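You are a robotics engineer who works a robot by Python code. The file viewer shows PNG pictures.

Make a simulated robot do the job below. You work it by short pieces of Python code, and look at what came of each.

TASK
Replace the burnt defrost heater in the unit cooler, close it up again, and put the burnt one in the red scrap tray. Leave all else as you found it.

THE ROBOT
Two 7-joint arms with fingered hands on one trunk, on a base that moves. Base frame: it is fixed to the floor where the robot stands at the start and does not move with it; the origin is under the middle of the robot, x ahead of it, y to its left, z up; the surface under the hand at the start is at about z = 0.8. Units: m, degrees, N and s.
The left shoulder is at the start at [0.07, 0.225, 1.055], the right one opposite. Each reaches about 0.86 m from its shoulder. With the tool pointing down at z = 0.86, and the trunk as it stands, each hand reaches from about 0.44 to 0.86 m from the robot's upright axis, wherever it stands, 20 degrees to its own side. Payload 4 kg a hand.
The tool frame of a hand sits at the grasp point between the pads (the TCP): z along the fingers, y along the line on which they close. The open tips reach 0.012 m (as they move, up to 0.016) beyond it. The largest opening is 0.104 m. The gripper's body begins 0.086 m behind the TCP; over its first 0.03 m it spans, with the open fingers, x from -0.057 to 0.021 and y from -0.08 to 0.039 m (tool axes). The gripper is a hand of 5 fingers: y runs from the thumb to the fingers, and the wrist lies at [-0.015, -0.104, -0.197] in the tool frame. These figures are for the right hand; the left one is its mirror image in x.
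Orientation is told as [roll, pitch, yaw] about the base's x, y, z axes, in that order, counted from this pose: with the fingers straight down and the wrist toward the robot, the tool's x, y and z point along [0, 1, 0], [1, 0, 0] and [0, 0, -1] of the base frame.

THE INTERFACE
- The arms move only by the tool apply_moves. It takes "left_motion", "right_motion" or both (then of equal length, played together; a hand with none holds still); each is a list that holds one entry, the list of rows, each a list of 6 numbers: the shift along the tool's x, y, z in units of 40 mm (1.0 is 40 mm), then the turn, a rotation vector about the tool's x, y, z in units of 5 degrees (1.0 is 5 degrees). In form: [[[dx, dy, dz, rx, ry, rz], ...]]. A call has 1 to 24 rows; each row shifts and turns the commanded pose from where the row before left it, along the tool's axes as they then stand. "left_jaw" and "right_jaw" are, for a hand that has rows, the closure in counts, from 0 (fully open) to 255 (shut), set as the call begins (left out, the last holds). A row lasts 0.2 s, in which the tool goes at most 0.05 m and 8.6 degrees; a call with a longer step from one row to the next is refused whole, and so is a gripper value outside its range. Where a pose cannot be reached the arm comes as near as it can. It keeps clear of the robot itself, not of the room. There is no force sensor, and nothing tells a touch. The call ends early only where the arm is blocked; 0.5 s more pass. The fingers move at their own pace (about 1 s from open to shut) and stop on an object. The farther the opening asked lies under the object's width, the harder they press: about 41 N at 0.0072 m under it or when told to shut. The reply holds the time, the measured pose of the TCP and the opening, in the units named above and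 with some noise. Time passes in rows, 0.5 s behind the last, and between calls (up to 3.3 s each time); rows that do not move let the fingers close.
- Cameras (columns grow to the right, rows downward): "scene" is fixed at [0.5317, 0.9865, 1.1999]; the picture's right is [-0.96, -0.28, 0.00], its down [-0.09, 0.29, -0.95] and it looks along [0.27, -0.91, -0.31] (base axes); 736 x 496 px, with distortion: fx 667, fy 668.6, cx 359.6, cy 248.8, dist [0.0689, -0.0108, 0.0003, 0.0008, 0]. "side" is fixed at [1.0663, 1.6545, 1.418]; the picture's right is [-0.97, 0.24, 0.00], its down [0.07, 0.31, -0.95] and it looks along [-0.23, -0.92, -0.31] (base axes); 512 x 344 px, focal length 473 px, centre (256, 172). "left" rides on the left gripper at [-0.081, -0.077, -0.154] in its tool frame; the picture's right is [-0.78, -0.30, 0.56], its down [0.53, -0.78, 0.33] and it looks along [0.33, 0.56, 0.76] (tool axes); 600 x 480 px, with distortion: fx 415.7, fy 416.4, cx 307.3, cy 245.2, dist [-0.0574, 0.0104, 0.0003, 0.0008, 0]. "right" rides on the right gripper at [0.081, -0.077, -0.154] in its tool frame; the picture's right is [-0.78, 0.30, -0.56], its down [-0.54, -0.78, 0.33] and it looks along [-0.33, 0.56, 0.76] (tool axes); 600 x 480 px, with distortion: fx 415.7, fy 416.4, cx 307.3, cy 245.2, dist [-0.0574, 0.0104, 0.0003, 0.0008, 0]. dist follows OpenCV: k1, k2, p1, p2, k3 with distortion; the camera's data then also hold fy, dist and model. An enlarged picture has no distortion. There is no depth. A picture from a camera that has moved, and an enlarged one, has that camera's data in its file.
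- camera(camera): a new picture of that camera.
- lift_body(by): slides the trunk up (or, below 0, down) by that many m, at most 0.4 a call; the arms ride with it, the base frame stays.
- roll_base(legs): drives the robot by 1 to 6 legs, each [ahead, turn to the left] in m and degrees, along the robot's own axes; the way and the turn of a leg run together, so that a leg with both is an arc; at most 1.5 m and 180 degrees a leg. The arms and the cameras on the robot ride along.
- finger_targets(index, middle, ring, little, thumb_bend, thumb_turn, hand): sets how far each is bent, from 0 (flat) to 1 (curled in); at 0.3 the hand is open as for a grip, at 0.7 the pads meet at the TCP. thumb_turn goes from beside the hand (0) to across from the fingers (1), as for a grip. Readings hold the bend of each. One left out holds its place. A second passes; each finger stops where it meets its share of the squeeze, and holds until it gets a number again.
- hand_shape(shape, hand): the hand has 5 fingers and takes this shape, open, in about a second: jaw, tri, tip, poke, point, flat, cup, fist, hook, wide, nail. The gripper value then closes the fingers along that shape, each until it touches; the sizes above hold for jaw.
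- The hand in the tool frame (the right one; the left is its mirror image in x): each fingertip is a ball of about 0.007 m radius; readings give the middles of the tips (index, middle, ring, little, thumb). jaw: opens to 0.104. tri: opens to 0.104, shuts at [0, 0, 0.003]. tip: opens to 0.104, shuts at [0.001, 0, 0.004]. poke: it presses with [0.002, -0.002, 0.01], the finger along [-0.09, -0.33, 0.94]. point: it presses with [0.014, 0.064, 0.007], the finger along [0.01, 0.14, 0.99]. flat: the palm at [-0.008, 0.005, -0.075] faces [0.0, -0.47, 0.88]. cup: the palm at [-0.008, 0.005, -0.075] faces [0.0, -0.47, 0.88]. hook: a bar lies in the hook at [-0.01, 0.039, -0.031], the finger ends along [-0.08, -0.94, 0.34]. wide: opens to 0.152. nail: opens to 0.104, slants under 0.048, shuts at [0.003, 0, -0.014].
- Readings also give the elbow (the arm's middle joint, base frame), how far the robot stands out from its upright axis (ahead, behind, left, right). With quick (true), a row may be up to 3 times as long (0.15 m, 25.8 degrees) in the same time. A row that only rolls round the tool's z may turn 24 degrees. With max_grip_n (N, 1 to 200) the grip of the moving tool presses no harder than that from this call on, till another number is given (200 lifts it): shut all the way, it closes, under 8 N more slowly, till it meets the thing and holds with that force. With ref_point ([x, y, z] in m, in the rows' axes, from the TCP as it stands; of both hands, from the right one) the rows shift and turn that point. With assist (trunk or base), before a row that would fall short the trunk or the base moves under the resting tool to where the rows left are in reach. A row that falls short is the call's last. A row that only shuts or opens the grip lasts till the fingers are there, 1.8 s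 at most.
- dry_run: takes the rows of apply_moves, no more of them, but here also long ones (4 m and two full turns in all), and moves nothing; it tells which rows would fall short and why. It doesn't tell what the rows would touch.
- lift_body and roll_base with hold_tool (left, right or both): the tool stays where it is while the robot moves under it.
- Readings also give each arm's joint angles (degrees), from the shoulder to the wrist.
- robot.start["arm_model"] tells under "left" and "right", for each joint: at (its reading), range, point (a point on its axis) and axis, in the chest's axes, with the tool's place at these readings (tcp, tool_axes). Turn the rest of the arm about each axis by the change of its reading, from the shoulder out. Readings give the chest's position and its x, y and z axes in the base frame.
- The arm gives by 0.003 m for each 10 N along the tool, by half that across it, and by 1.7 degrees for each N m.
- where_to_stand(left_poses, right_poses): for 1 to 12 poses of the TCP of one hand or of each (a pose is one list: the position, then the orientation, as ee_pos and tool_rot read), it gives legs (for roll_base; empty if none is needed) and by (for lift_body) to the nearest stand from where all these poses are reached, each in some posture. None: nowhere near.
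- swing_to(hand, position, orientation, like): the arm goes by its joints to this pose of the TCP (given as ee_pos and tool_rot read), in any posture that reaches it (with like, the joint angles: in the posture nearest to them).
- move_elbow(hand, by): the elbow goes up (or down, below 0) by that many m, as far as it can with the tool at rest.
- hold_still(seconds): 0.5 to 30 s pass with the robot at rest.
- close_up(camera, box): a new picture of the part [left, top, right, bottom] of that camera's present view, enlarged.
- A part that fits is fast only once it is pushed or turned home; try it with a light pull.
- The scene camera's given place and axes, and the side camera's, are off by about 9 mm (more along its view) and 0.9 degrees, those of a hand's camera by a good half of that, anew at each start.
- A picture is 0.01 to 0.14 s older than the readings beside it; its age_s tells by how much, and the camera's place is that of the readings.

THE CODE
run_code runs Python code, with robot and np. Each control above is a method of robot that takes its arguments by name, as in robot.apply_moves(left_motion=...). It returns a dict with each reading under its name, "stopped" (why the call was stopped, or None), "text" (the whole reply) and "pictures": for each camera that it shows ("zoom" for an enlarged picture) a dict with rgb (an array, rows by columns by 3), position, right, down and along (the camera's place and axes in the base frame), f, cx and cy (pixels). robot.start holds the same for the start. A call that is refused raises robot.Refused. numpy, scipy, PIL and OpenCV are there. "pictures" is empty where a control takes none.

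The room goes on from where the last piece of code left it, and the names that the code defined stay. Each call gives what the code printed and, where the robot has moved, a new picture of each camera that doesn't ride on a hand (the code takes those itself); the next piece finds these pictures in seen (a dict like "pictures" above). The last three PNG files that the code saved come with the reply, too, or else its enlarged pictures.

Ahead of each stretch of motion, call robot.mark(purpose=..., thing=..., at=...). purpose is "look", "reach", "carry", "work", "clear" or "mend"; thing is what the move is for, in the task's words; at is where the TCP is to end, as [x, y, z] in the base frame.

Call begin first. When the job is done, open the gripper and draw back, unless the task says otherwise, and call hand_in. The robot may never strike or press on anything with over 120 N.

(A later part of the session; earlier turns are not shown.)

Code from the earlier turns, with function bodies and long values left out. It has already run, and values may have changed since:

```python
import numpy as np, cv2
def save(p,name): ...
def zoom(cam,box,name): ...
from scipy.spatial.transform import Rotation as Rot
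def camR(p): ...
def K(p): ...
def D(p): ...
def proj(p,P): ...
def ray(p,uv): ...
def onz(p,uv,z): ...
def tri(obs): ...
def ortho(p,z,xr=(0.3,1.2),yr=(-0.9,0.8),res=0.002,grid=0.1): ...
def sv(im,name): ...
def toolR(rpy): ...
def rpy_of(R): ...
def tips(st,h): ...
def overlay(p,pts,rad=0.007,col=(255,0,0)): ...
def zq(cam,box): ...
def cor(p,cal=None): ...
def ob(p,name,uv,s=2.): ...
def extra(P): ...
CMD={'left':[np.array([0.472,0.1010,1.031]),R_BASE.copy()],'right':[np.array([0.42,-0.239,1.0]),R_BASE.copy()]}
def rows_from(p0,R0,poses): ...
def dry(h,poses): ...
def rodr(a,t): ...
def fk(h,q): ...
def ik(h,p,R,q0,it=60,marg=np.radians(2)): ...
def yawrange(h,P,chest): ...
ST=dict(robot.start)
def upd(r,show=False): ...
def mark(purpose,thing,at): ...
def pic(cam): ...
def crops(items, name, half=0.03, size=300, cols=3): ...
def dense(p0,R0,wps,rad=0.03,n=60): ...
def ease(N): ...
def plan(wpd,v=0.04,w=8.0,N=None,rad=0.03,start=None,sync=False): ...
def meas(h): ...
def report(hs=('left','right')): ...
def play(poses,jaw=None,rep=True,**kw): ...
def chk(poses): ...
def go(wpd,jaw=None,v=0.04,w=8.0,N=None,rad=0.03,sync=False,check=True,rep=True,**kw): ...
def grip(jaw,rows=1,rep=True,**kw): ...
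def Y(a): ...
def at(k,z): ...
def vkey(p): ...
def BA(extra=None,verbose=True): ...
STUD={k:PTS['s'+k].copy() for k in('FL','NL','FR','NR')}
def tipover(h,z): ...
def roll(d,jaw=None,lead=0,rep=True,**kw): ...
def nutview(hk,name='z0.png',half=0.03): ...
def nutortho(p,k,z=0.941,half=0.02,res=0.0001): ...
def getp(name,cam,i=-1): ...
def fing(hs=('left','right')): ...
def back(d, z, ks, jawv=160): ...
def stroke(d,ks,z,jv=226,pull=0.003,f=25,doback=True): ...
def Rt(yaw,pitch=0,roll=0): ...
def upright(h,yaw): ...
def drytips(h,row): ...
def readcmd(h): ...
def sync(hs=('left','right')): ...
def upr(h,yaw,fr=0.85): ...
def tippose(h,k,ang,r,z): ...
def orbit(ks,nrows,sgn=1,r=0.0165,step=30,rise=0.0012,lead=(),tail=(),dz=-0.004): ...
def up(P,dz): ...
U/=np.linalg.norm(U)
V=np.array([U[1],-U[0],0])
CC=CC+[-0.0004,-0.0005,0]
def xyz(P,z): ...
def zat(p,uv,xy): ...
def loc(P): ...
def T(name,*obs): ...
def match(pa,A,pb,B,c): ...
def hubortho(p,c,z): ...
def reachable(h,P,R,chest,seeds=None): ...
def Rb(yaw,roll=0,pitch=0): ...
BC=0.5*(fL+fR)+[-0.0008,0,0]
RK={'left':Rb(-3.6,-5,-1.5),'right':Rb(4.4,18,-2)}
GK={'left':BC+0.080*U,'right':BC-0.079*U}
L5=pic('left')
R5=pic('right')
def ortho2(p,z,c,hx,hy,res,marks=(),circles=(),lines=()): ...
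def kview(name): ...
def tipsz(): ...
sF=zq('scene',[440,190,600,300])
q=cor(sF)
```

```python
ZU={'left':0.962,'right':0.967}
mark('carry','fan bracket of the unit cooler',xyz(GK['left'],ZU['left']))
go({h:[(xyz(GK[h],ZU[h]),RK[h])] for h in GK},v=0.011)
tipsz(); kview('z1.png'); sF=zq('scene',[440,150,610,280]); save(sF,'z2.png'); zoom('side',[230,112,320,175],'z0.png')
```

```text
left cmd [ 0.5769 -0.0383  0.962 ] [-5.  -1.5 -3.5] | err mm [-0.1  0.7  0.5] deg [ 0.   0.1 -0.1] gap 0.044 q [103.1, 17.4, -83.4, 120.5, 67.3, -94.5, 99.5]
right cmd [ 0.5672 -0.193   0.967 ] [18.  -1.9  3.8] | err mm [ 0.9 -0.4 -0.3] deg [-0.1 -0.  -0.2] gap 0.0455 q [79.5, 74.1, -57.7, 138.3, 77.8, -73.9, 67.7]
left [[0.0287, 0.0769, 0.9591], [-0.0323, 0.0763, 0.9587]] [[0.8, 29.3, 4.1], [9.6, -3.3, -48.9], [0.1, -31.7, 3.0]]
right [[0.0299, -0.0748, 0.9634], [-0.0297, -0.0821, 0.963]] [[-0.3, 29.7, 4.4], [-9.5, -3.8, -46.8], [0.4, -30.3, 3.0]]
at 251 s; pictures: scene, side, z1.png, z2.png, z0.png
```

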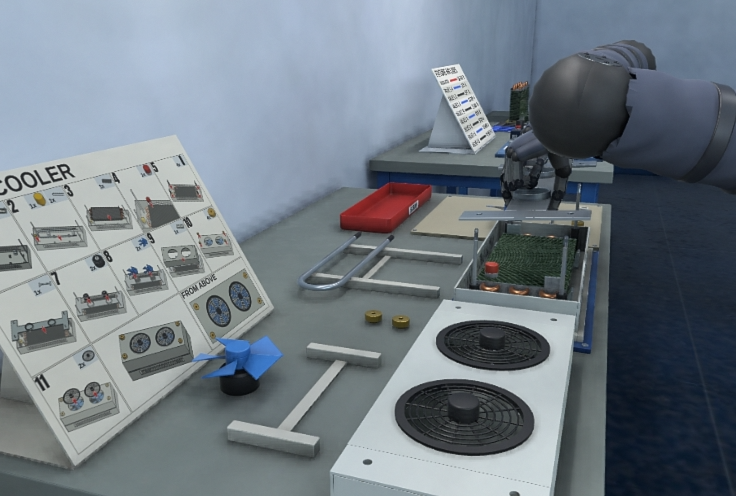

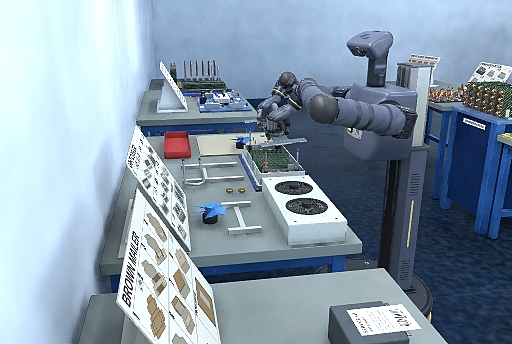

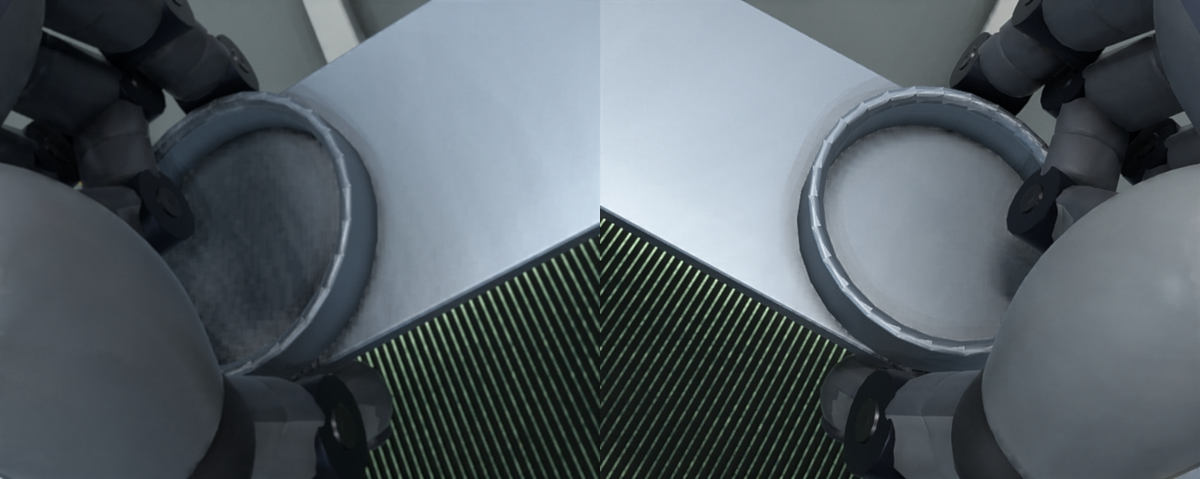

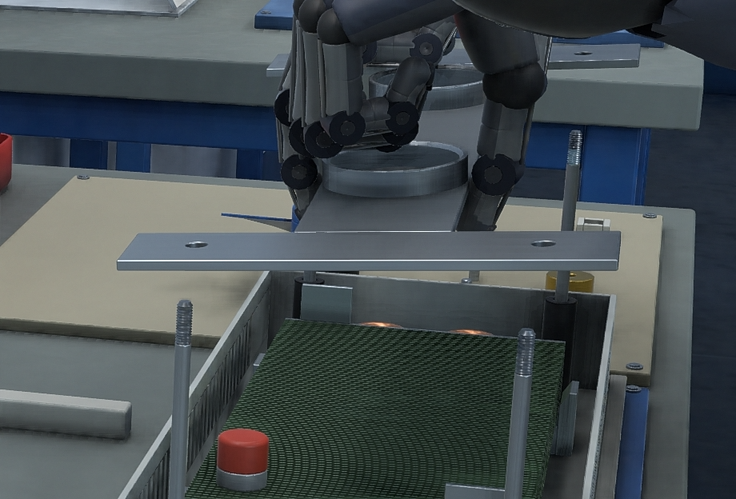

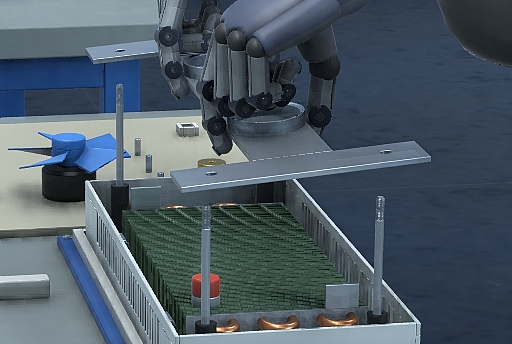

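```python
HS=np.array([0.792,0.3272,0.0]); DB=xyz(HS,0)-xyz(BC,0)
def segdist(A,B,P):
    t=np.clip((P-A)@(B-A)/((B-A)@(B-A)),0,1); return np.linalg.norm(A+t*(B-A)-P)
def armclear(h,q=None):
    q=np.radians(ST[h+'_joint angles']) if q is None else q; ch=np.array(ST['chest position'])
    x,R,A,Pp=fk(h,q); sh,el,wr=Pp[1]+ch,Pp[3]+ch,Pp[5]+ch
    return 'elbow',el,'wrist',wr,{k:round(min(segdist(sh,el,STUD[k]),segdist(el,wr,STUD[k])),3) for k in STUD}
mark('carry','fan bracket of the unit cooler',xyz(GK['left']+DB,0.812))
w={h:[(xyz(GK[h]+DB*0.93,ZU[h]+0.005),RK[h],0.04),(xyz(GK[h]+DB,ZU[h]-0.075),RK[h])] for h in GK}
print(chk(plan({h:w[h]+[(xyz(GK[h]+DB,0.812),RK[h])] for h in w})))
go(w,v=[0.03,0.025],sync=True)
print(armclear('right')); print(armclear('left'))
qn,e=ik('right',xyz(GK['right']+DB,0.812)-np.array(ST['chest position']),RK['right'],np.radians(ST['right_joint angles'])); print(e,armclear('right',qn))
tipsz(); kview('z1.png'); save(pic('right'),'r.png')
```

```text
True
left cmd [0.7973 0.403  0.887 ] [-5.  -1.5 -3.5] | err mm [-0.2 -0.5 -0.1] deg [ 0.   0.1 -0.1] gap 0.0446 q [86.8, 61.7, -80.9, 78.0, 82.7, -57.3, 15.1]
right cmd [0.7875 0.2484 0.892 ] [18.  -1.9  3.8] | err mm [-0.2 -0.4 -0.1] deg [-0.1 -0.1 -0.2] gap 0.0455 q [90.2, -18.5, -86.5, 44.1, 59.3, -60.0, 72.0]
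('elbow', array([ 0.5214, -0.1008,  1.0589]), 'wrist', array([0.6819, 0.1648, 1.0718]), {'FL': np.float64(0.125), 'NL': np.float64(0.148), 'FR': np.float64(0.247), 'NR': np.float64(0.202)})
('elbow', array([0.3886, 0.5067, 1.05  ]), 'wrist', array([0.6906, 0.4407, 1.0806]), {'FL': np.float64(0.407), 'NL': np.float64(0.364), 'FR': np.float64(0.671), 'NR': np.float64(0.6)})
9.193183490503748e-06 ('elbow', array([ 0.5167, -0.0956,  1.017 ]), 'wrist', array([0.6822, 0.166 , 0.9914]), {'FL': np.float64(0.061), 'NL': np.float64(0.102), 'FR': np.float64(0.237), 'NR': np.float64(0.191)})
left [[0.2209, 0.53, 0.8835], [0.1587, 0.5296, 0.8832]] [[0.8, 29.3, 4.1], [9.6, -3.3, -48.9], [0.3, -32.9, 2.9]]
right [[0.2209, 0.3795, 0.8887], [0.1613, 0.3722, 0.8881]] [[-0.3, 29.7, 4.4], [-9.5, -3.8, -46.8], [0.4, -30.3, 3.0]]
at 256 s; pictures: scene, side, z1.png, r.png
```

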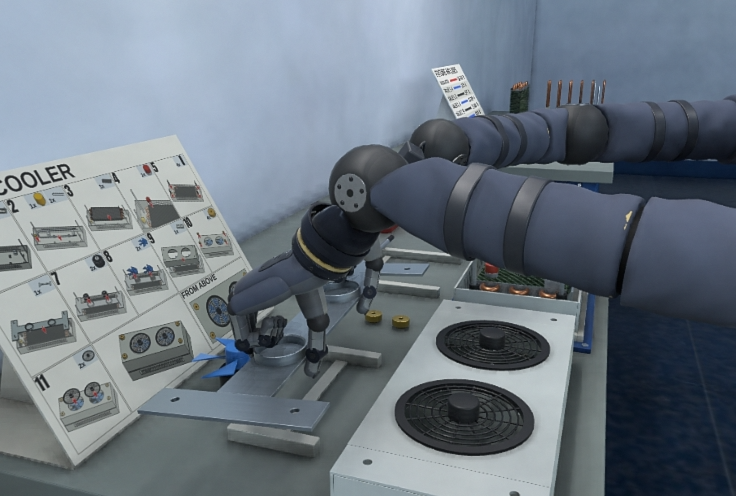

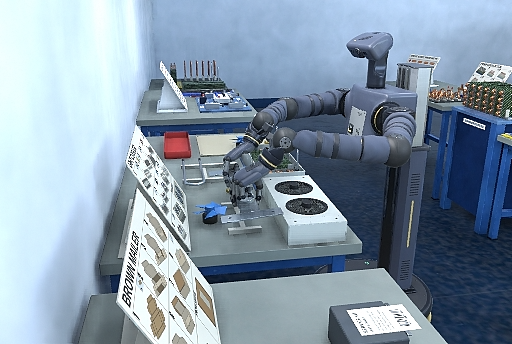

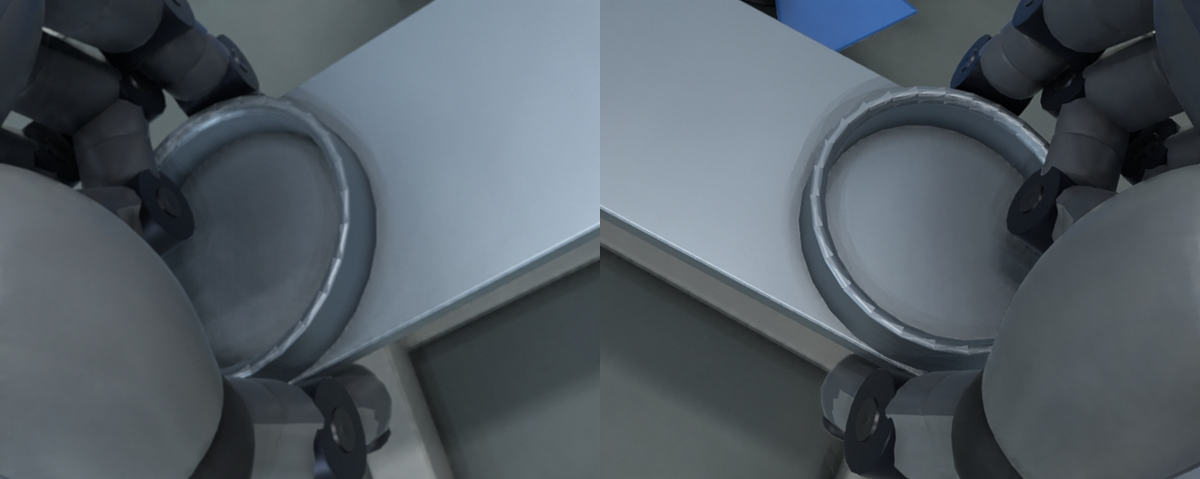

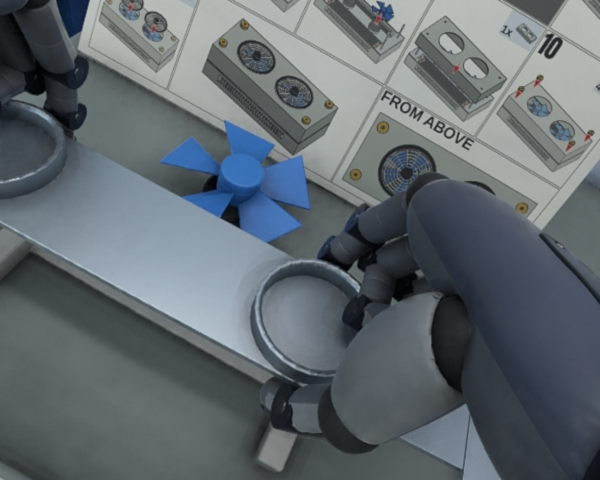

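```python
r=upd(robot.move_elbow(hand='right',by=0.04)); print(armclear('right')); sync(['right']); report(['right'])
go({'left':[(xyz(GK['left']+DB,0.828),RK['left']),(xyz(GK['left']+DB,0.8125),RK['left'])],'right':[(xyz(GK['right']+DB,0.832),RK['right']),(xyz(GK['right']+DB,0.8125),RK['right'])]},v=[0.018,0.007],sync=True)
print(armclear('right')); tipsz(); kview('z1.png'); zoom('scene',[140,290,420,480],'z2.png')
```

```text
('elbow', array([ 0.5173, -0.0968,  1.0966]), 'wrist', array([0.682 , 0.1655, 1.0722]), {'FL': np.float64(0.139), 'NL': np.float64(0.163), 'FR': np.float64(0.272), 'NR': np.float64(0.221)})
right cmd [0.7872 0.248  0.892 ] [18.  -1.9  3.8] | err mm [ 0.2  0.3 -0.1] deg [-0.1 -0.1 -0.2] gap 0.0456 q [98.7, -19.2, -104.1, 44.1, 77.5, -52.3, 75.7]
left cmd [0.7973 0.403  0.8125] [-5.  -1.5 -3.5] | err mm [-0.6 -0.6  1. ] deg [ 0.   0.1 -0.1] gap 0.0446 q [80.5, 61.4, -84.6, 77.4, 81.3, -47.6, 15.9]
right cmd [0.7875 0.2484 0.8125] [18.  -1.9  3.8] | err mm [ 0.7 -0.9  0.4] deg [-0.1  0.1 -0.1] gap 0.0457 q [84.2, -19.3, -94.2, 41.7, 57.8, -52.3, 75.3]
('elbow', array([ 0.5169, -0.0974,  1.0242]), 'wrist', array([0.6825, 0.1635, 0.9933]), {'FL': np.float64(0.064), 'NL': np.float64(0.105), 'FR': np.float64(0.238), 'NR': np.float64(0.192)})
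left [[0.2205, 0.5299, 0.8101], [0.1585, 0.5299, 0.809]] [[0.8, 29.3, 4.1], [9.6, -3.3, -48.9], [0.8, -32.7, 3.6]]
right [[0.2218, 0.3791, 0.8096], [0.1625, 0.3727, 0.8095]] [[-0.3, 29.7, 4.4], [-9.5, -3.8, -46.8], [1.4, -29.9, 3.0]]
at 259 s; pictures: scene, side, z1.png, z2.png
```

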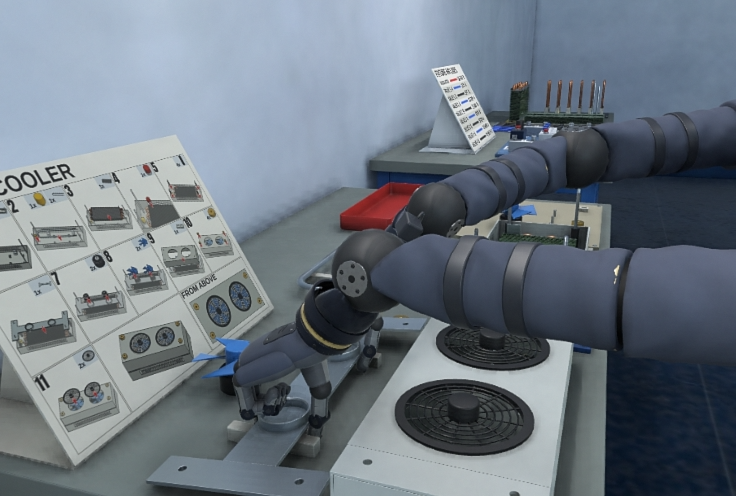

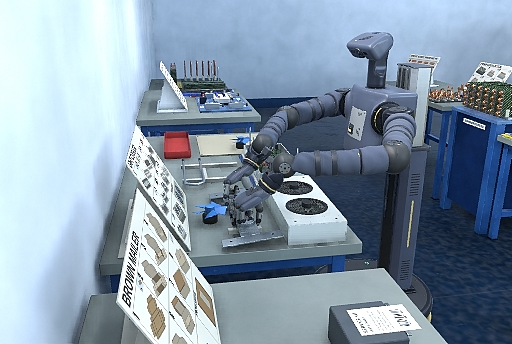

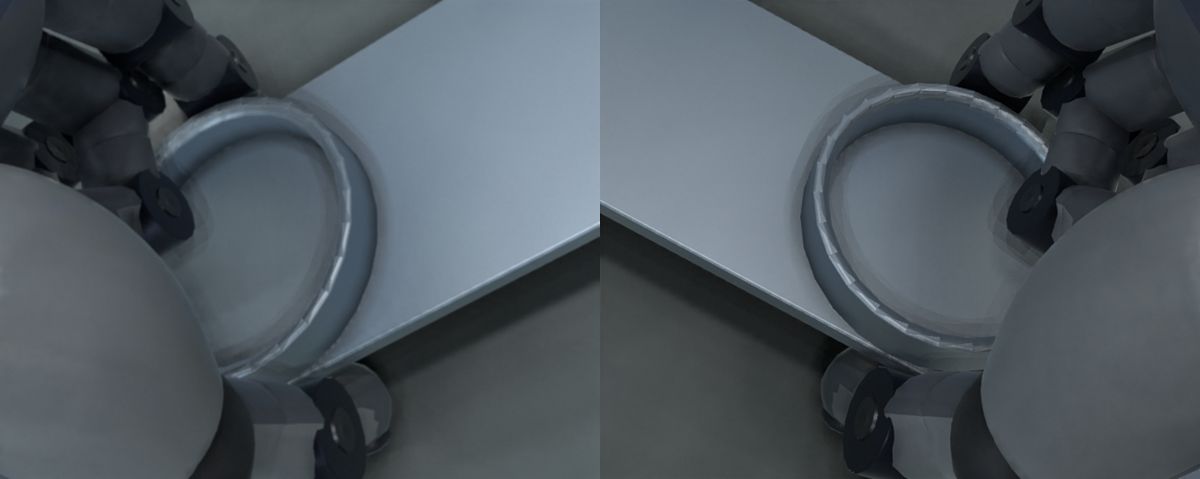

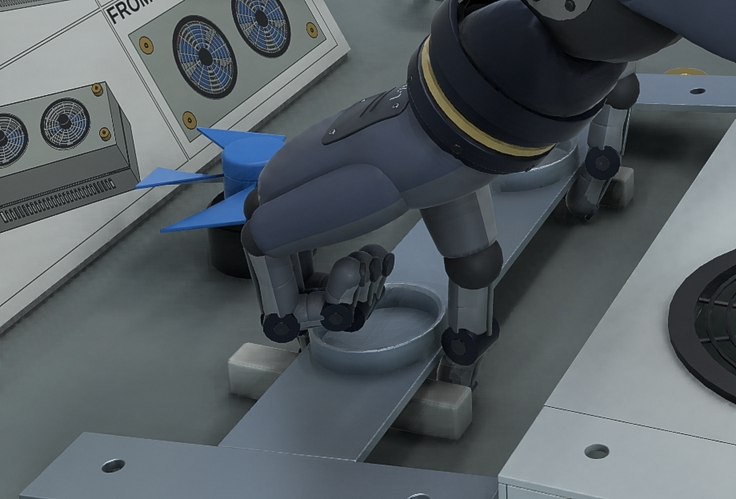

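```python
def W(a,l,z): return xyz(CC+a*V+l*U,z)
def Rax(axis,deg): return Rot.from_rotvec(np.array(axis)*np.radians(deg)).as_matrix()
RT={'left':Rax(U,15)@Y(-93.6),'right':Rax(U,-15)@Y(86.4)}
print(RT['left']@[0,0,-1],RT['right']@[0,0,-1])
TAB={'left':W(-0.045,0.1355,0.866),'right':W(0.045,-0.1355,0.866)}
mark('clear','fan bracket of the unit cooler',xyz(GK['left']+DB,0.86))
grip({'left':88,'right':88},rep=False)
BRK={h:xyz(GK[h]+DB,0.8125) for h in GK}
wl=[(up(BRK['left'],0.05),RK['left'],0),(up(BRK['left'],0.15)+[-0.03,-0.04,0],Rb(-20),0.05),(xyz(TAB['left'],0.985)+0.05*U,Rax(U,12)@Y(-85),0.03),(xyz(TAB['left'],0.96),RT['left'])]
wr=[(up(BRK['right'],0.05),RK['right'],0),(up(BRK['right'],0.17)+[-0.03,-0.05,0],Rb(18,12),0.05),(xyz(TAB['right'],0.99)+0.04*U,Rax(U,-12)@Y(78),0.03),(xyz(TAB['right'],0.96),RT['right'])]
mark('reach','coil of the unit cooler',xyz(TAB['left'],0.96))
go({'left':wl,'right':wr},v=[0.02,0.04,0.047,0.03],sync=True)
L6=pic('left'); R6=pic('right'); save(L6,'l.png'); save(R6,'r.png'); zoom('scene',[140,290,420,496],'z2.png')
```

```text
[ 0.2583 -0.0163  0.9659] [-0.2583  0.0163  0.9659]
left cmd [0.5363 0.0241 0.96  ] [-15.    0.  -93.6] | err mm [-1.1 -0.6  0. ] deg [-0.1  0.1 -0.1] gap 0.0736 q [90.5, 35.0, -73.4, 105.9, 120.9, -75.6, -16.7]
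right cmd [ 0.6091 -0.252   0.96  ] [-15.    0.   86.4] | err mm [2.  0.8 0.3] deg [ 0.2 -0.1 -0.1] gap 0.071 q [89.8, 72.5, -70.6, 112.6, 114.6, -71.8, -50.0]
at 270 s; pictures: scene, side, l.png, r.png, z2.png
```

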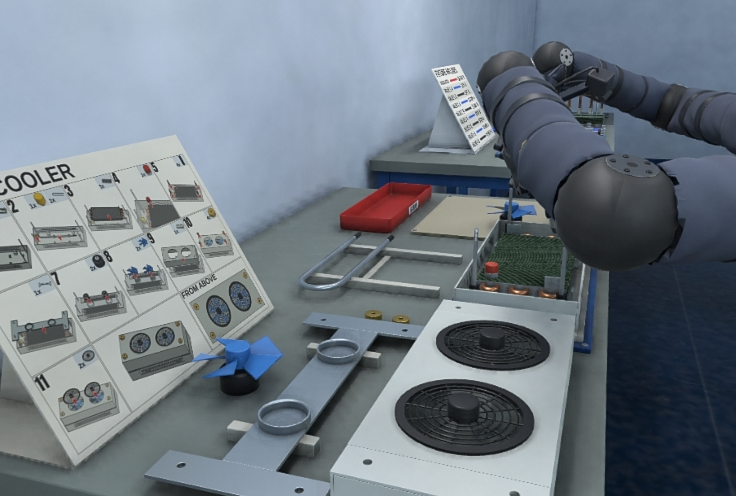

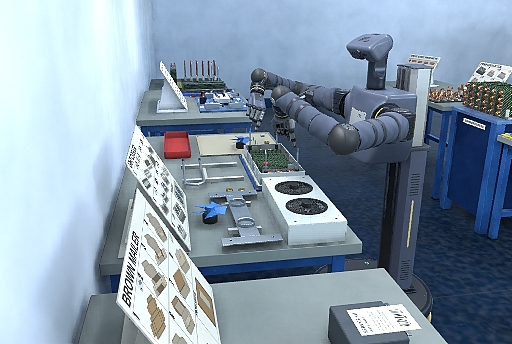

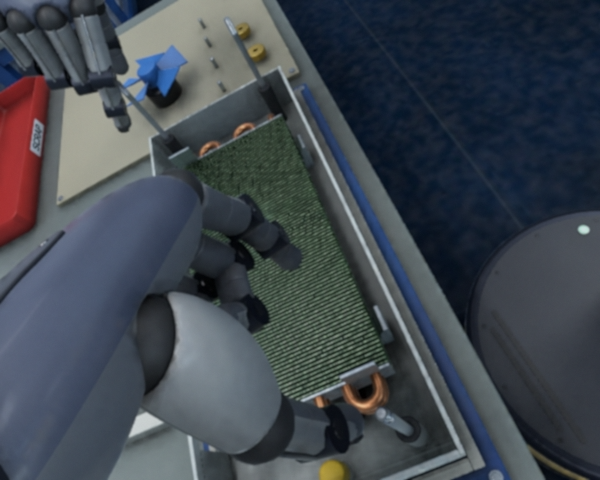

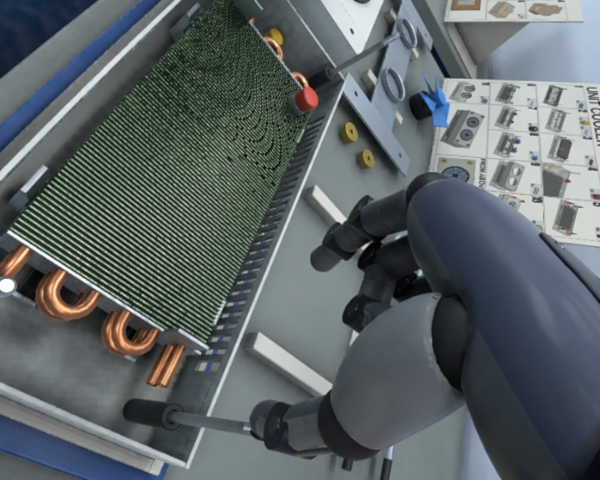

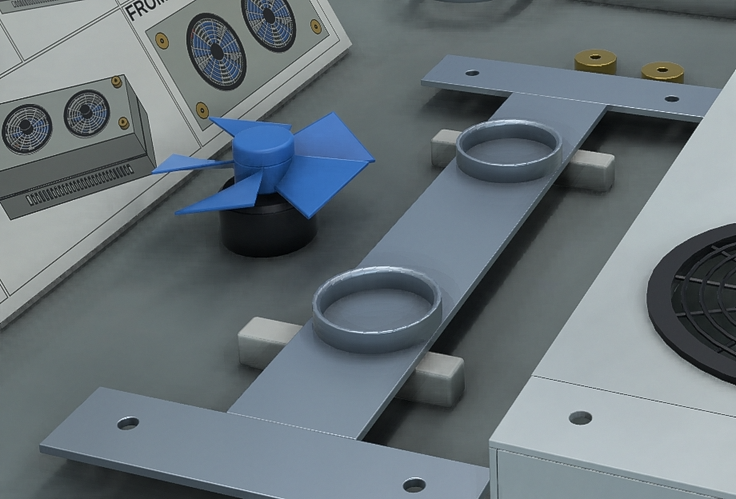

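```python
tA=zq('left',[300,330,440,460]); tB=zq('right',[120,290,260,410]); tC=zq('left',[130,80,320,220])
sv(np.hstack([tA['rgb'],tB['rgb']]).astype(np.uint8),'z0.png'); save(tC,'z1.png')
sG=zq('scene',[455,205,595,305]); save(sG,'z2.png')
```

```text
at 270 s; pictures: z0.png, z1.png, z2.png
```

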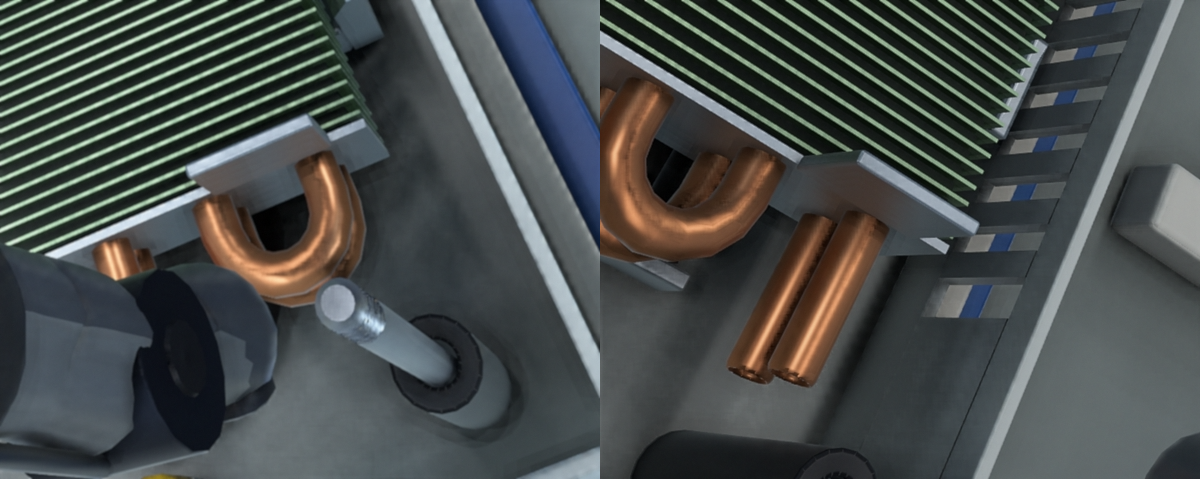

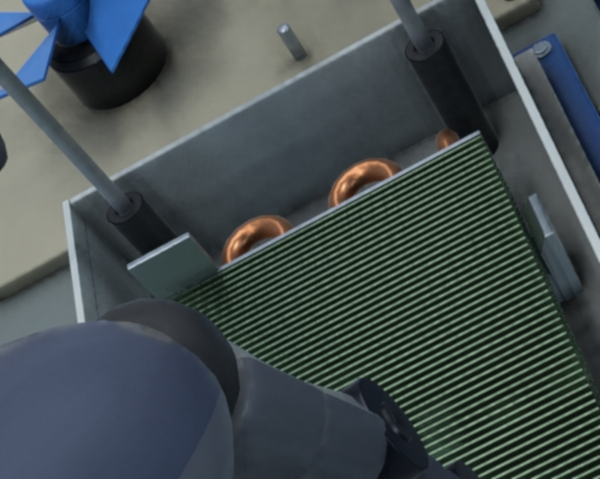

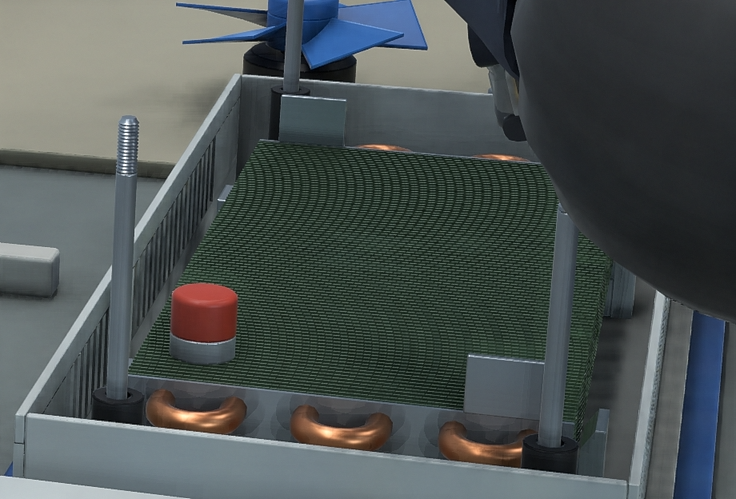

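```python
a1=T('tabL far corner',(tA,(191,172)),(sG,(467,354)))
a2=onz(cor(tA),(308,118),a1[2])[0]; print('tabL near corner',loc(a2))
b1_=T('tabR near corner',(tB,(262,156)),(sG,(346,100)),(tC,(189,234)))
b2_=T('tabR far corner',(tB,(376,227)),(sG,(282,95)),(tC,(128,266)))
T('coil FR top',(tB,(347,247)),(sG,(260,140)))
print('coil NL',loc(onz(cor(tA),(363,123),0.853)[0]),'coil FL',loc(onz(cor(sG),(128,375),0.853)[0]),'NR',loc(onz(cor(tC),(479,134),0.853)[0]))
print('stud NL',loc(onz(cor(tA),(338,304),0.944)[0]),'stub end',loc(onz(cor(tB),(194,378),0.846)[0]),'bend',loc(onz(cor(tA),(290,290),0.846)[0]))
T('rail L near end',(L5,(346,251)),(R5,(155,187)))
print('rails',onz(cor(L5),[[290,115],[346,251],[412,25],[523,152]],0.8148), onz(cor(R5),[[262,82],[155,187]],0.8148))
hs=zq('scene',[285,215,475,310]); save(hs,'z0.png')
sv(np.hstack([ortho2(L5,0.8235,[0.80,-0.12],0.17,0.22,0.0008),ortho2(R5,0.8235,[0.80,-0.12],0.17,0.22,0.0008)]),'o.png')
```

```text
tabL far corner [0.5467 0.0253 0.8706] local [-0.0347  0.1374  0.8706] [array([-2.9,  1.1]), array([1.9, 0.5])]
tabL near corner [-0.0579  0.1368  0.8706]
tabR near corner [ 0.5982 -0.2519  0.8702] local [ 0.0341 -0.1361  0.8702] [array([-2. , -1.3]), array([0.1, 0.4]), array([-1.6, -0.2])]
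tabR far corner [ 0.6214 -0.2533  0.8702] local [ 0.0574 -0.136   0.8702] [array([-1.4, -0.6]), array([0.4, 0.3]), array([-1.3,  0.1])]
coil FR top [ 0.6287 -0.2533  0.8525] local [ 0.0647 -0.1355  0.8525] [array([-0.6, -0.3]), array([-0.3, -0.2])]
coil NL [-0.0651  0.1365  0.853 ] coil FL [0.0633 0.1373 0.853 ] NR [-0.0652 -0.1337  0.853 ]
stud NL [-0.0604  0.1787  0.944 ] stub end [ 0.0535 -0.1631  0.846 ] bend [-0.0405  0.1568  0.846 ]
rail L near end [ 0.705  -0.0331  0.8257] local [0.1269 0.089  0.8257] [array([-0.5, -0.7]), array([-0.4,  0.7])]
rails [[ 0.9281 -0.048   0.8148]
 [ 0.7113 -0.0311  0.8148]
 [ 0.9238 -0.2251  0.8148]
 [ 0.696  -0.2063  0.8148]] [[ 0.9346 -0.047   0.8148]
 [ 0.7132 -0.0285  0.8148]]
at 270 s; pictures: z0.png, o.png
```

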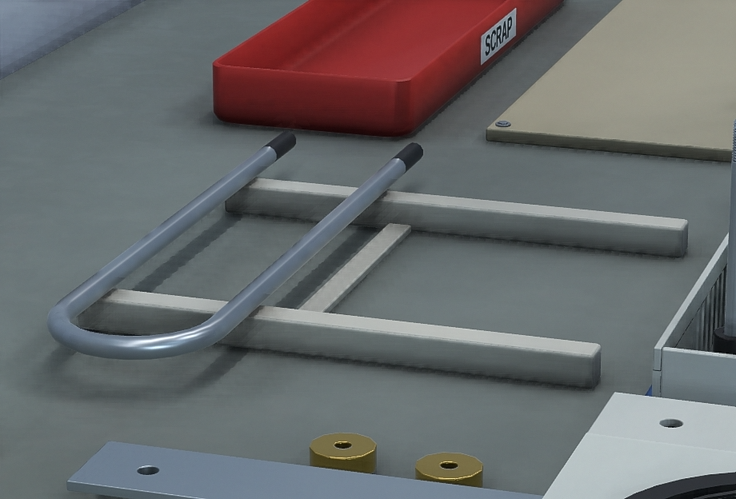

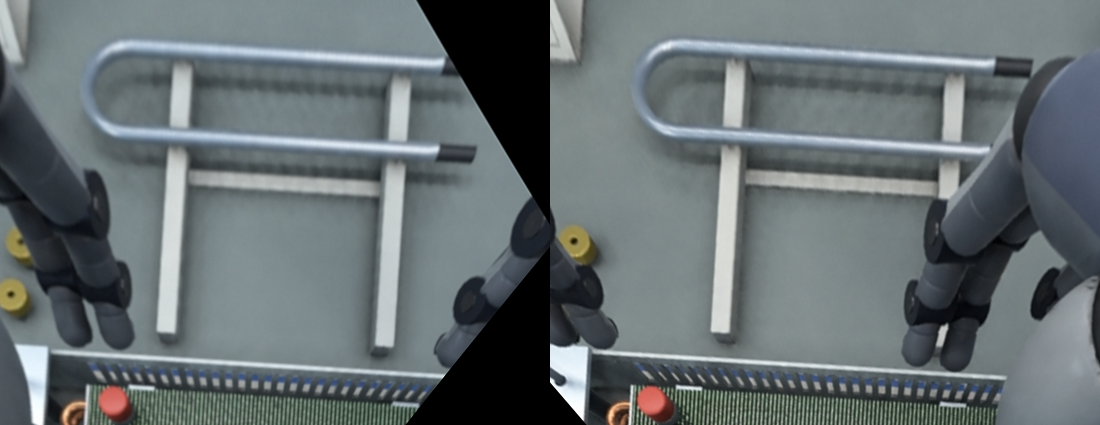

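```python
TAB={'left':W(-0.0435,0.137,0.8675),'right':W(0.0432,-0.136,0.8675)}
mark('reach','coil of the unit cooler',TAB['left'])
play({h:[(xyz(TAB[h],z),RT[h]) for z in (0.96,0.958,0.95,0.93,0.905,0.885,0.873,0.8675)] for h in TAB},{'left':203,'right':203})
def tview(name):
    k={'left':zq('left',[240,250,390,400]),'right':zq('right',[220,250,370,400])}; sv(np.hstack([k[h]['rgb'] for h in k]).astype(np.uint8),name); return k
tipsz(); t0_=tview('z0.png')
mark('carry','coil of the unit cooler',up(TAB['left'],0.008))
grip({'left':255,'right':255},rows=3,max_grip_n=25); tipsz(); t1_=tview('z1.png')
```

```text
left cmd [0.5379 0.0255 0.8675] [-15.    0.  -93.6] | err mm [-0.  -0.7  1. ] deg [-0.1  0.1  0. ] gap 0.02 q [82.0, 36.8, -79.7, 108.0, 113.2, -68.2, -22.1]
right cmd [ 0.6073 -0.2524  0.8675] [-15.    0.   86.4] | err mm [ 0.8  0.2 -0.4] deg [ 0.2 -0.  -0.2] gap 0.0204 q [80.6, 75.6, -77.6, 115.9, 109.1, -59.1, -55.9]
left [[-0.0446, 0.1188, 0.8645], [-0.0447, 0.1544, 0.8653]] [[-0.1, 17.5, 4.2], [9.1, -3.8, -46.9], [-0.4, -18.1, 3.4]]
right [[0.0454, -0.1184, 0.8631], [0.0443, -0.1541, 0.8641]] [[-0.2, 17.3, 4.3], [-9.5, -3.8, -46.8], [0.4, -18.4, 2.9]]
left cmd [0.5379 0.0255 0.8675] [-15.    0.  -93.6] | err mm [ 0.3 -0.2  1.3] deg [-0.2  0.1  0.1] gap 0.0001 q [81.9, 37.0, -79.6, 108.1, 113.2, -68.1, -22.1]
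right cmd [ 0.6073 -0.2524  0.8675] [-15.    0.   86.4] | err mm [ 0.9  0.3 -0.8] deg [ 0.3 -0.  -0.2] gap 0.0002 q [80.5, 75.7, -77.6, 116.0, 109.1, -59.0, -55.9]
left [[-0.0465, 0.1321, 0.865], [-0.0441, 0.1432, 0.8673]] [[-2.2, 4.7, 4.5], [8.3, -3.1, -57.6], [-0.5, -6.4, 1.7]]
right [[0.043, -0.1303, 0.8628], [0.0444, -0.1417, 0.8645]] [[2.1, 5.3, 3.5], [-9.5, -2.8, -56.5], [0.3, -6.1, 2.2]]
at 274 s; pictures: scene, side, z0.png, z1.png
```

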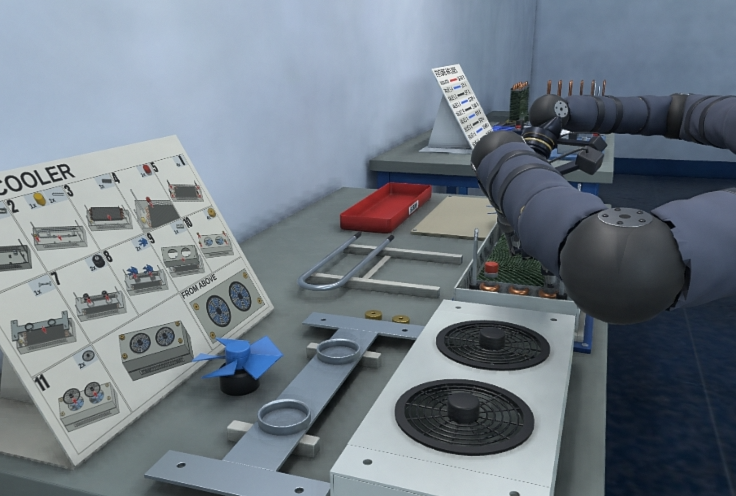

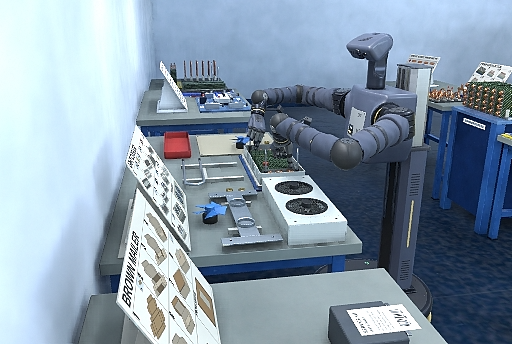

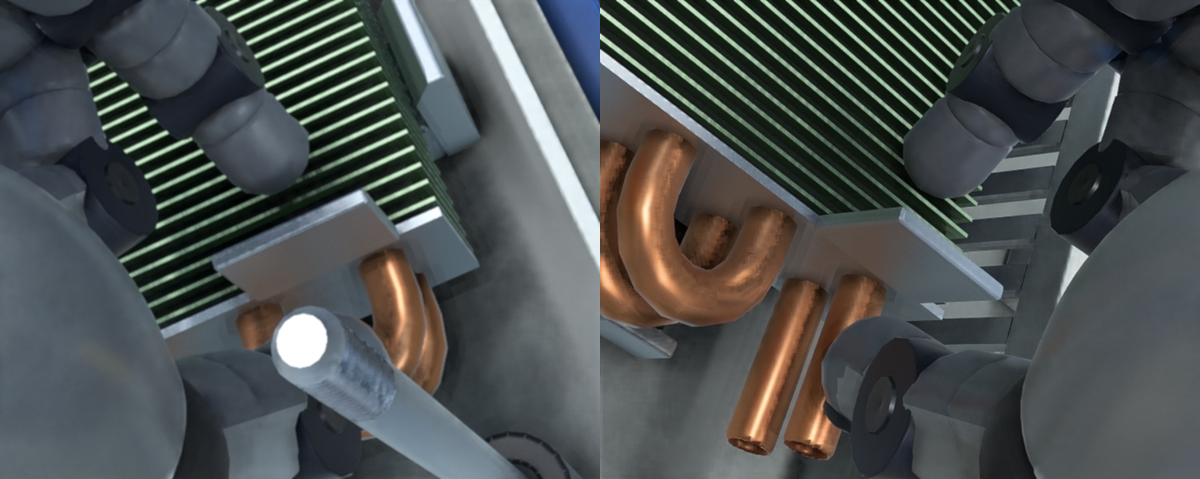

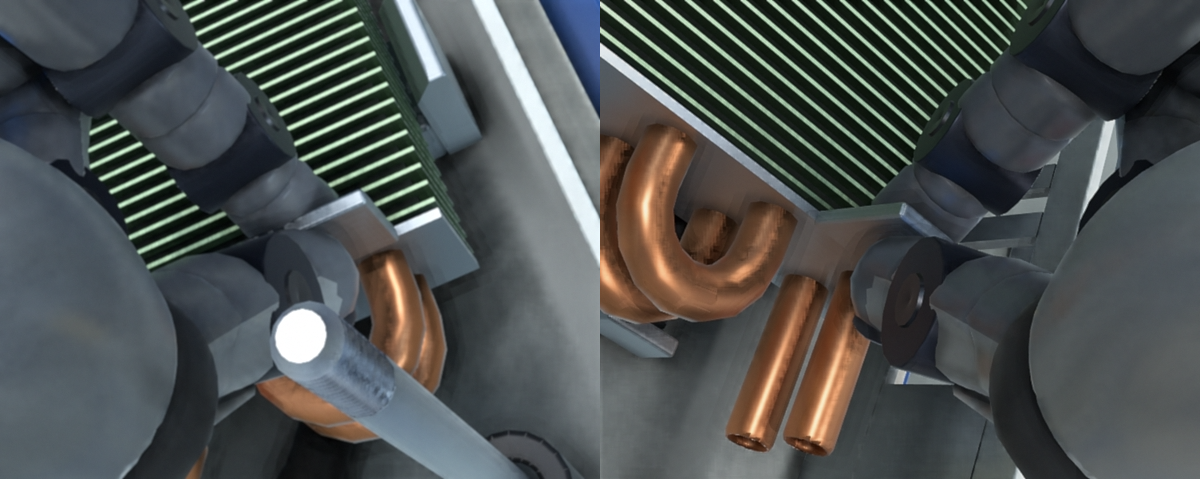

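```python
go({h:[(up(TAB[h],0.010),RT[h])] for h in TAB},v=0.003); tipsz(); t2_=tview('z1.png'); zoom('scene',[455,205,595,305],'z2.png')
```

```text
left cmd [0.5379 0.0255 0.8775] [-15.    0.  -93.6] | err mm [-0.2 -0.1 -0.4] deg [-0.2  0.1  0.1] gap 0.0001 q [82.7, 37.0, -78.9, 108.2, 113.9, -68.8, -21.5]
right cmd [ 0.6073 -0.2524  0.8775] [-15.    0.   86.4] | err mm [-0.1  0.2  0.8] deg [ 0.3 -0.  -0.2] gap 0.0002 q [81.4, 75.7, -76.8, 116.1, 109.7, -60.3, -55.2]
left [[-0.0453, 0.1319, 0.8733], [-0.0446, 0.1433, 0.8756]] [[-0.6, 5.0, 4.1], [9.2, -2.3, -57.3], [-0.5, -6.4, 1.7]]
right [[0.042, -0.1305, 0.8744], [0.0434, -0.1419, 0.8761]] [[2.1, 5.3, 3.5], [-9.2, -2.0, -58.6], [0.3, -6.1, 2.2]]
at 276 s; pictures: scene, side, z1.png, z2.png
```

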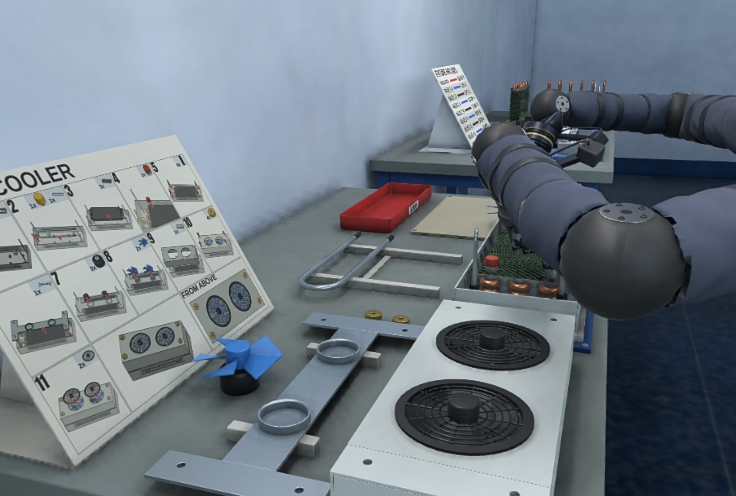

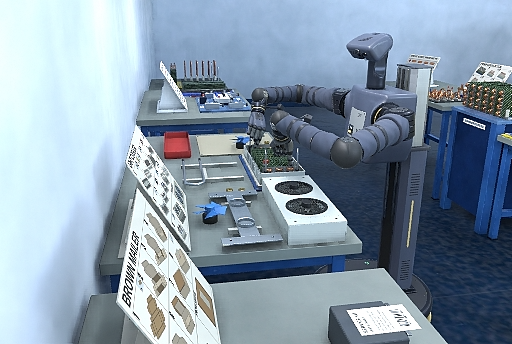

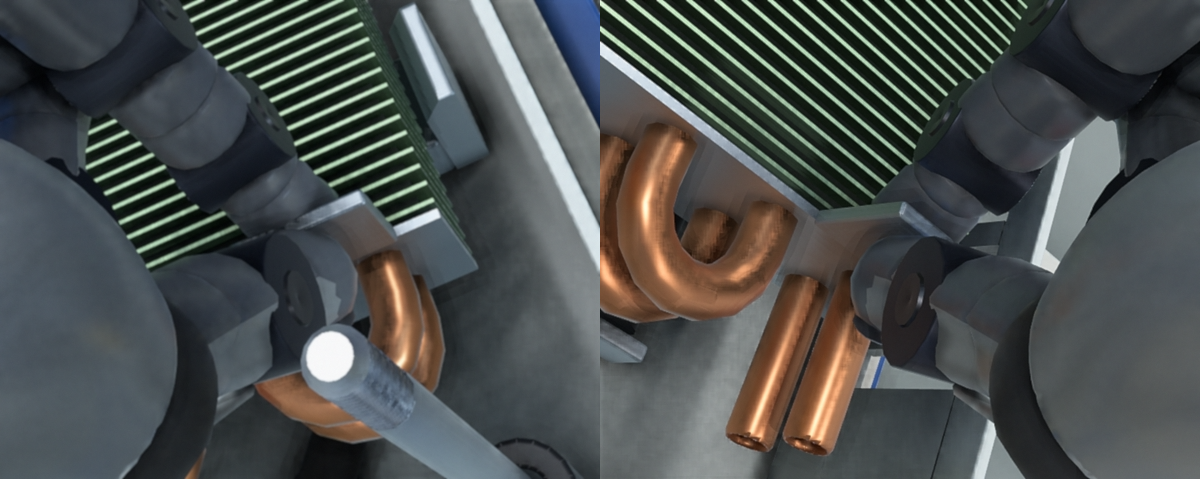

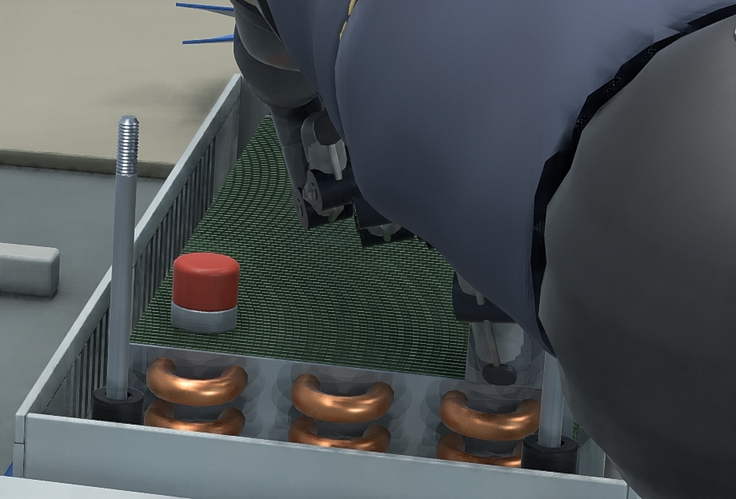

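```python
mark('carry','coil of the unit cooler',up(TAB['left'],0.11))
go({h:[(up(TAB[h],0.035),RT[h]),(up(TAB[h],0.11),RT[h])] for h in TAB},v=[0.01,0.02]); tipsz(); t3_=tview('z1.png'); sH=zq('scene',[450,160,600,305]); save(sH,'z2.png'); dH=zq('side',[235,115,320,185]); save(dH,'z0.png')
```

```text
left cmd [0.5379 0.0255 0.9775] [-15.    0.  -93.6] | err mm [-1.4 -0.4  2.3] deg [-0.2  0.1  0.1] gap 0.0001 q [90.7, 34.9, -72.0, 105.0, 121.3, -77.0, -16.5]
right cmd [ 0.6073 -0.2524  0.9775] [-15.    0.   86.4] | err mm [ 0.3 -0.9  0.2] deg [ 0.3 -0.  -0.2] gap 0.0002 q [89.9, 72.6, -69.0, 112.6, 115.2, -73.2, -49.3]
left [[-0.0465, 0.1315, 0.976], [-0.0453, 0.1416, 0.9783]] [[-0.6, 5.0, 4.1], [9.2, -2.3, -57.3], [0.0, -5.1, 1.5]]
right [[0.0425, -0.1315, 0.9738], [0.0438, -0.143, 0.9755]] [[2.1, 5.3, 3.5], [-9.2, -2.0, -58.6], [0.3, -6.1, 2.2]]
at 278 s; pictures: scene, side, z1.png, z2.png, z0.png
```

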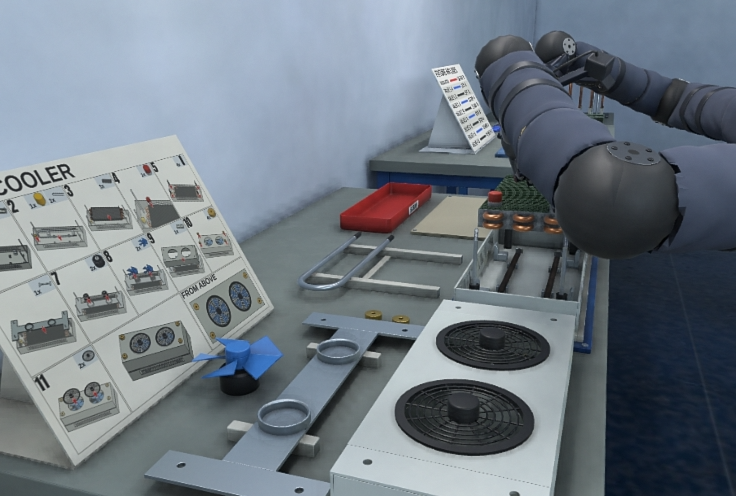

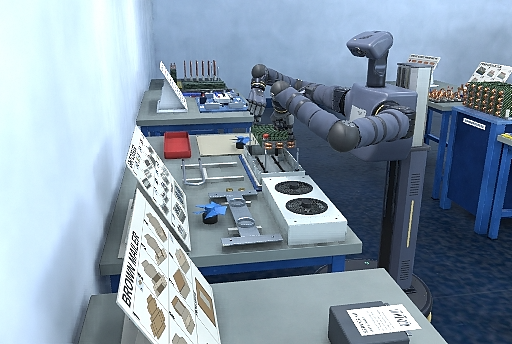

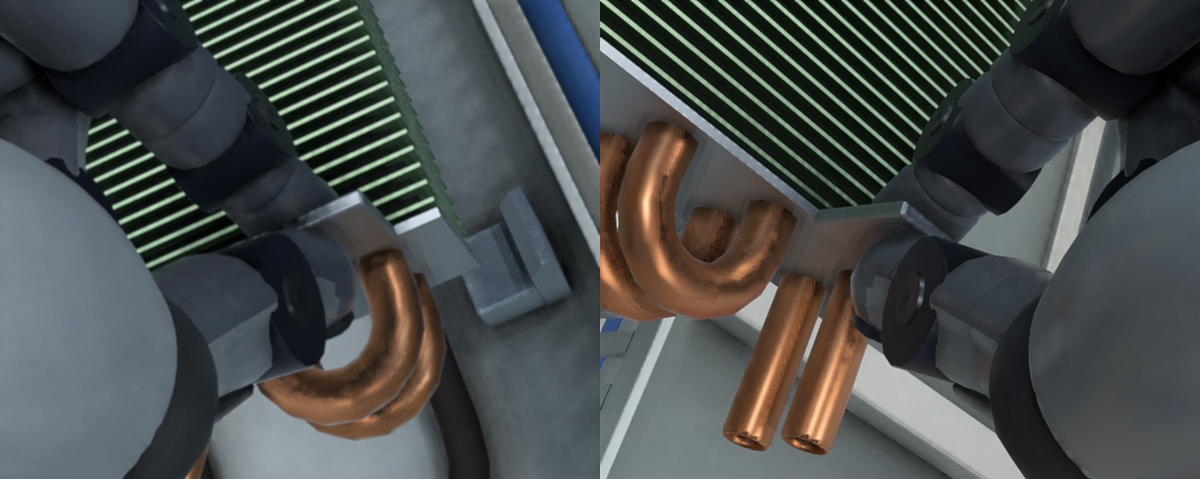

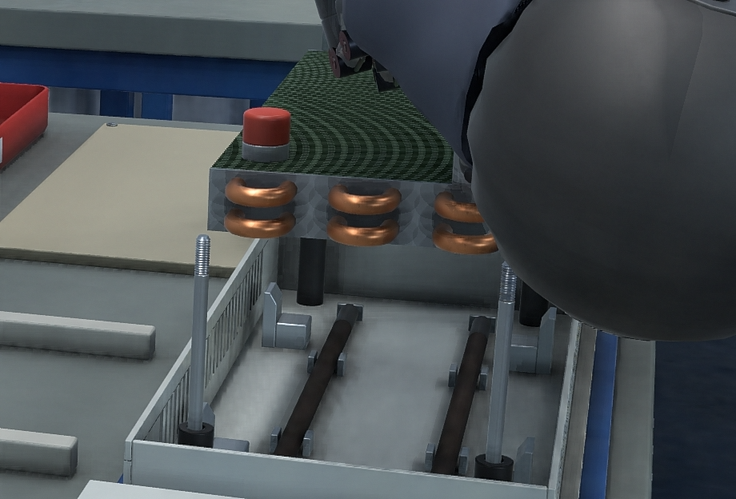

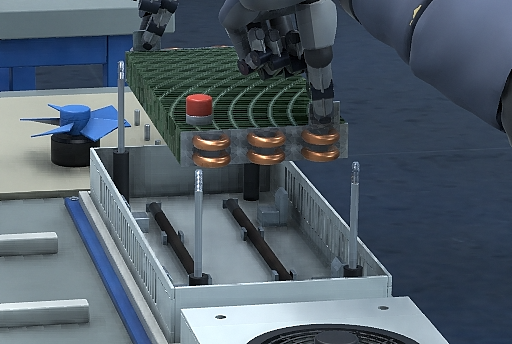

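```python
q=cor(sH); c=W(0.0635,0.138,0)
zt_=zat(q,(210,168),c); zb_=zat(q,(207,230),c); print(zt_,zb_)
q=cor(hs); foot=onz(q,(597,387),0.8005)[0]; print('rail foot',loc(foot),zat(q,(598,351),foot)); foot=onz(q,(685,256),0.8005)[0]; print('rail foot',loc(foot),zat(q,(686,226),foot))
```

```text
(np.float64(0.9628998297339769), array([0.0013, 0.0001])) (np.float64(0.9358637720895826), array([0.0014, 0.0001]))
rail foot [0.1288 0.0959 0.8005] (np.float64(0.8164864970053567), array([0., 0.]))
rail foot [ 0.1292 -0.0847  0.8005] (np.float64(0.8155926220687577), array([0.0001, 0.    ]))
at 278 s; pictures: none, as the robot has not moved
```

```python
DCO=0.170*V
mark('carry','coil of the unit cooler',up(TAB['left']+DCO,-0.011))
go({h:[(up(TAB[h]+DCO,0.11),RT[h],0.025),(up(TAB[h]+DCO,0.008),RT[h],0),(up(TAB[h]+DCO,-0.0112),RT[h])] for h in TAB},v=[0.03,0.025,0.007],sync=True)
print(armclear('left'),armclear('right')); t4_=tview('z1.png')
```

```text
left cmd [0.7076 0.0148 0.8563] [-15.    0.  -93.6] | err mm [-0.4  1.3  0.6] deg [-0.4  0.1  0.1] gap 0.0001 q [81.5, 16.9, -76.7, 59.4, 115.2, -82.2, -48.6]
right cmd [ 0.7769 -0.2631  0.8563] [-15.    0.   86.4] | err mm [ 0.9 -0.6  0.4] deg [ 0.3 -0.  -0.2] gap 0.0002 q [77.8, 49.5, -71.8, 73.1, 109.1, -68.7, -73.4]
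('elbow', array([0.5316, 0.3016, 1.0208]), 'wrist', array([0.7778, 0.1136, 1.0438]), {'FL': np.float64(0.156), 'NL': np.float64(0.209), 'FR': np.float64(0.449), 'NR': np.float64(0.498)}) ('elbow', array([ 0.4379, -0.4642,  1.0216]), 'wrist', array([ 0.7318, -0.3678,  1.0511]), {'FL': np.float64(0.45), 'NL': np.float64(0.444), 'FR': np.float64(0.143), 'NR': np.float64(0.171)})
at 281 s; pictures: scene, side, z1.png
```

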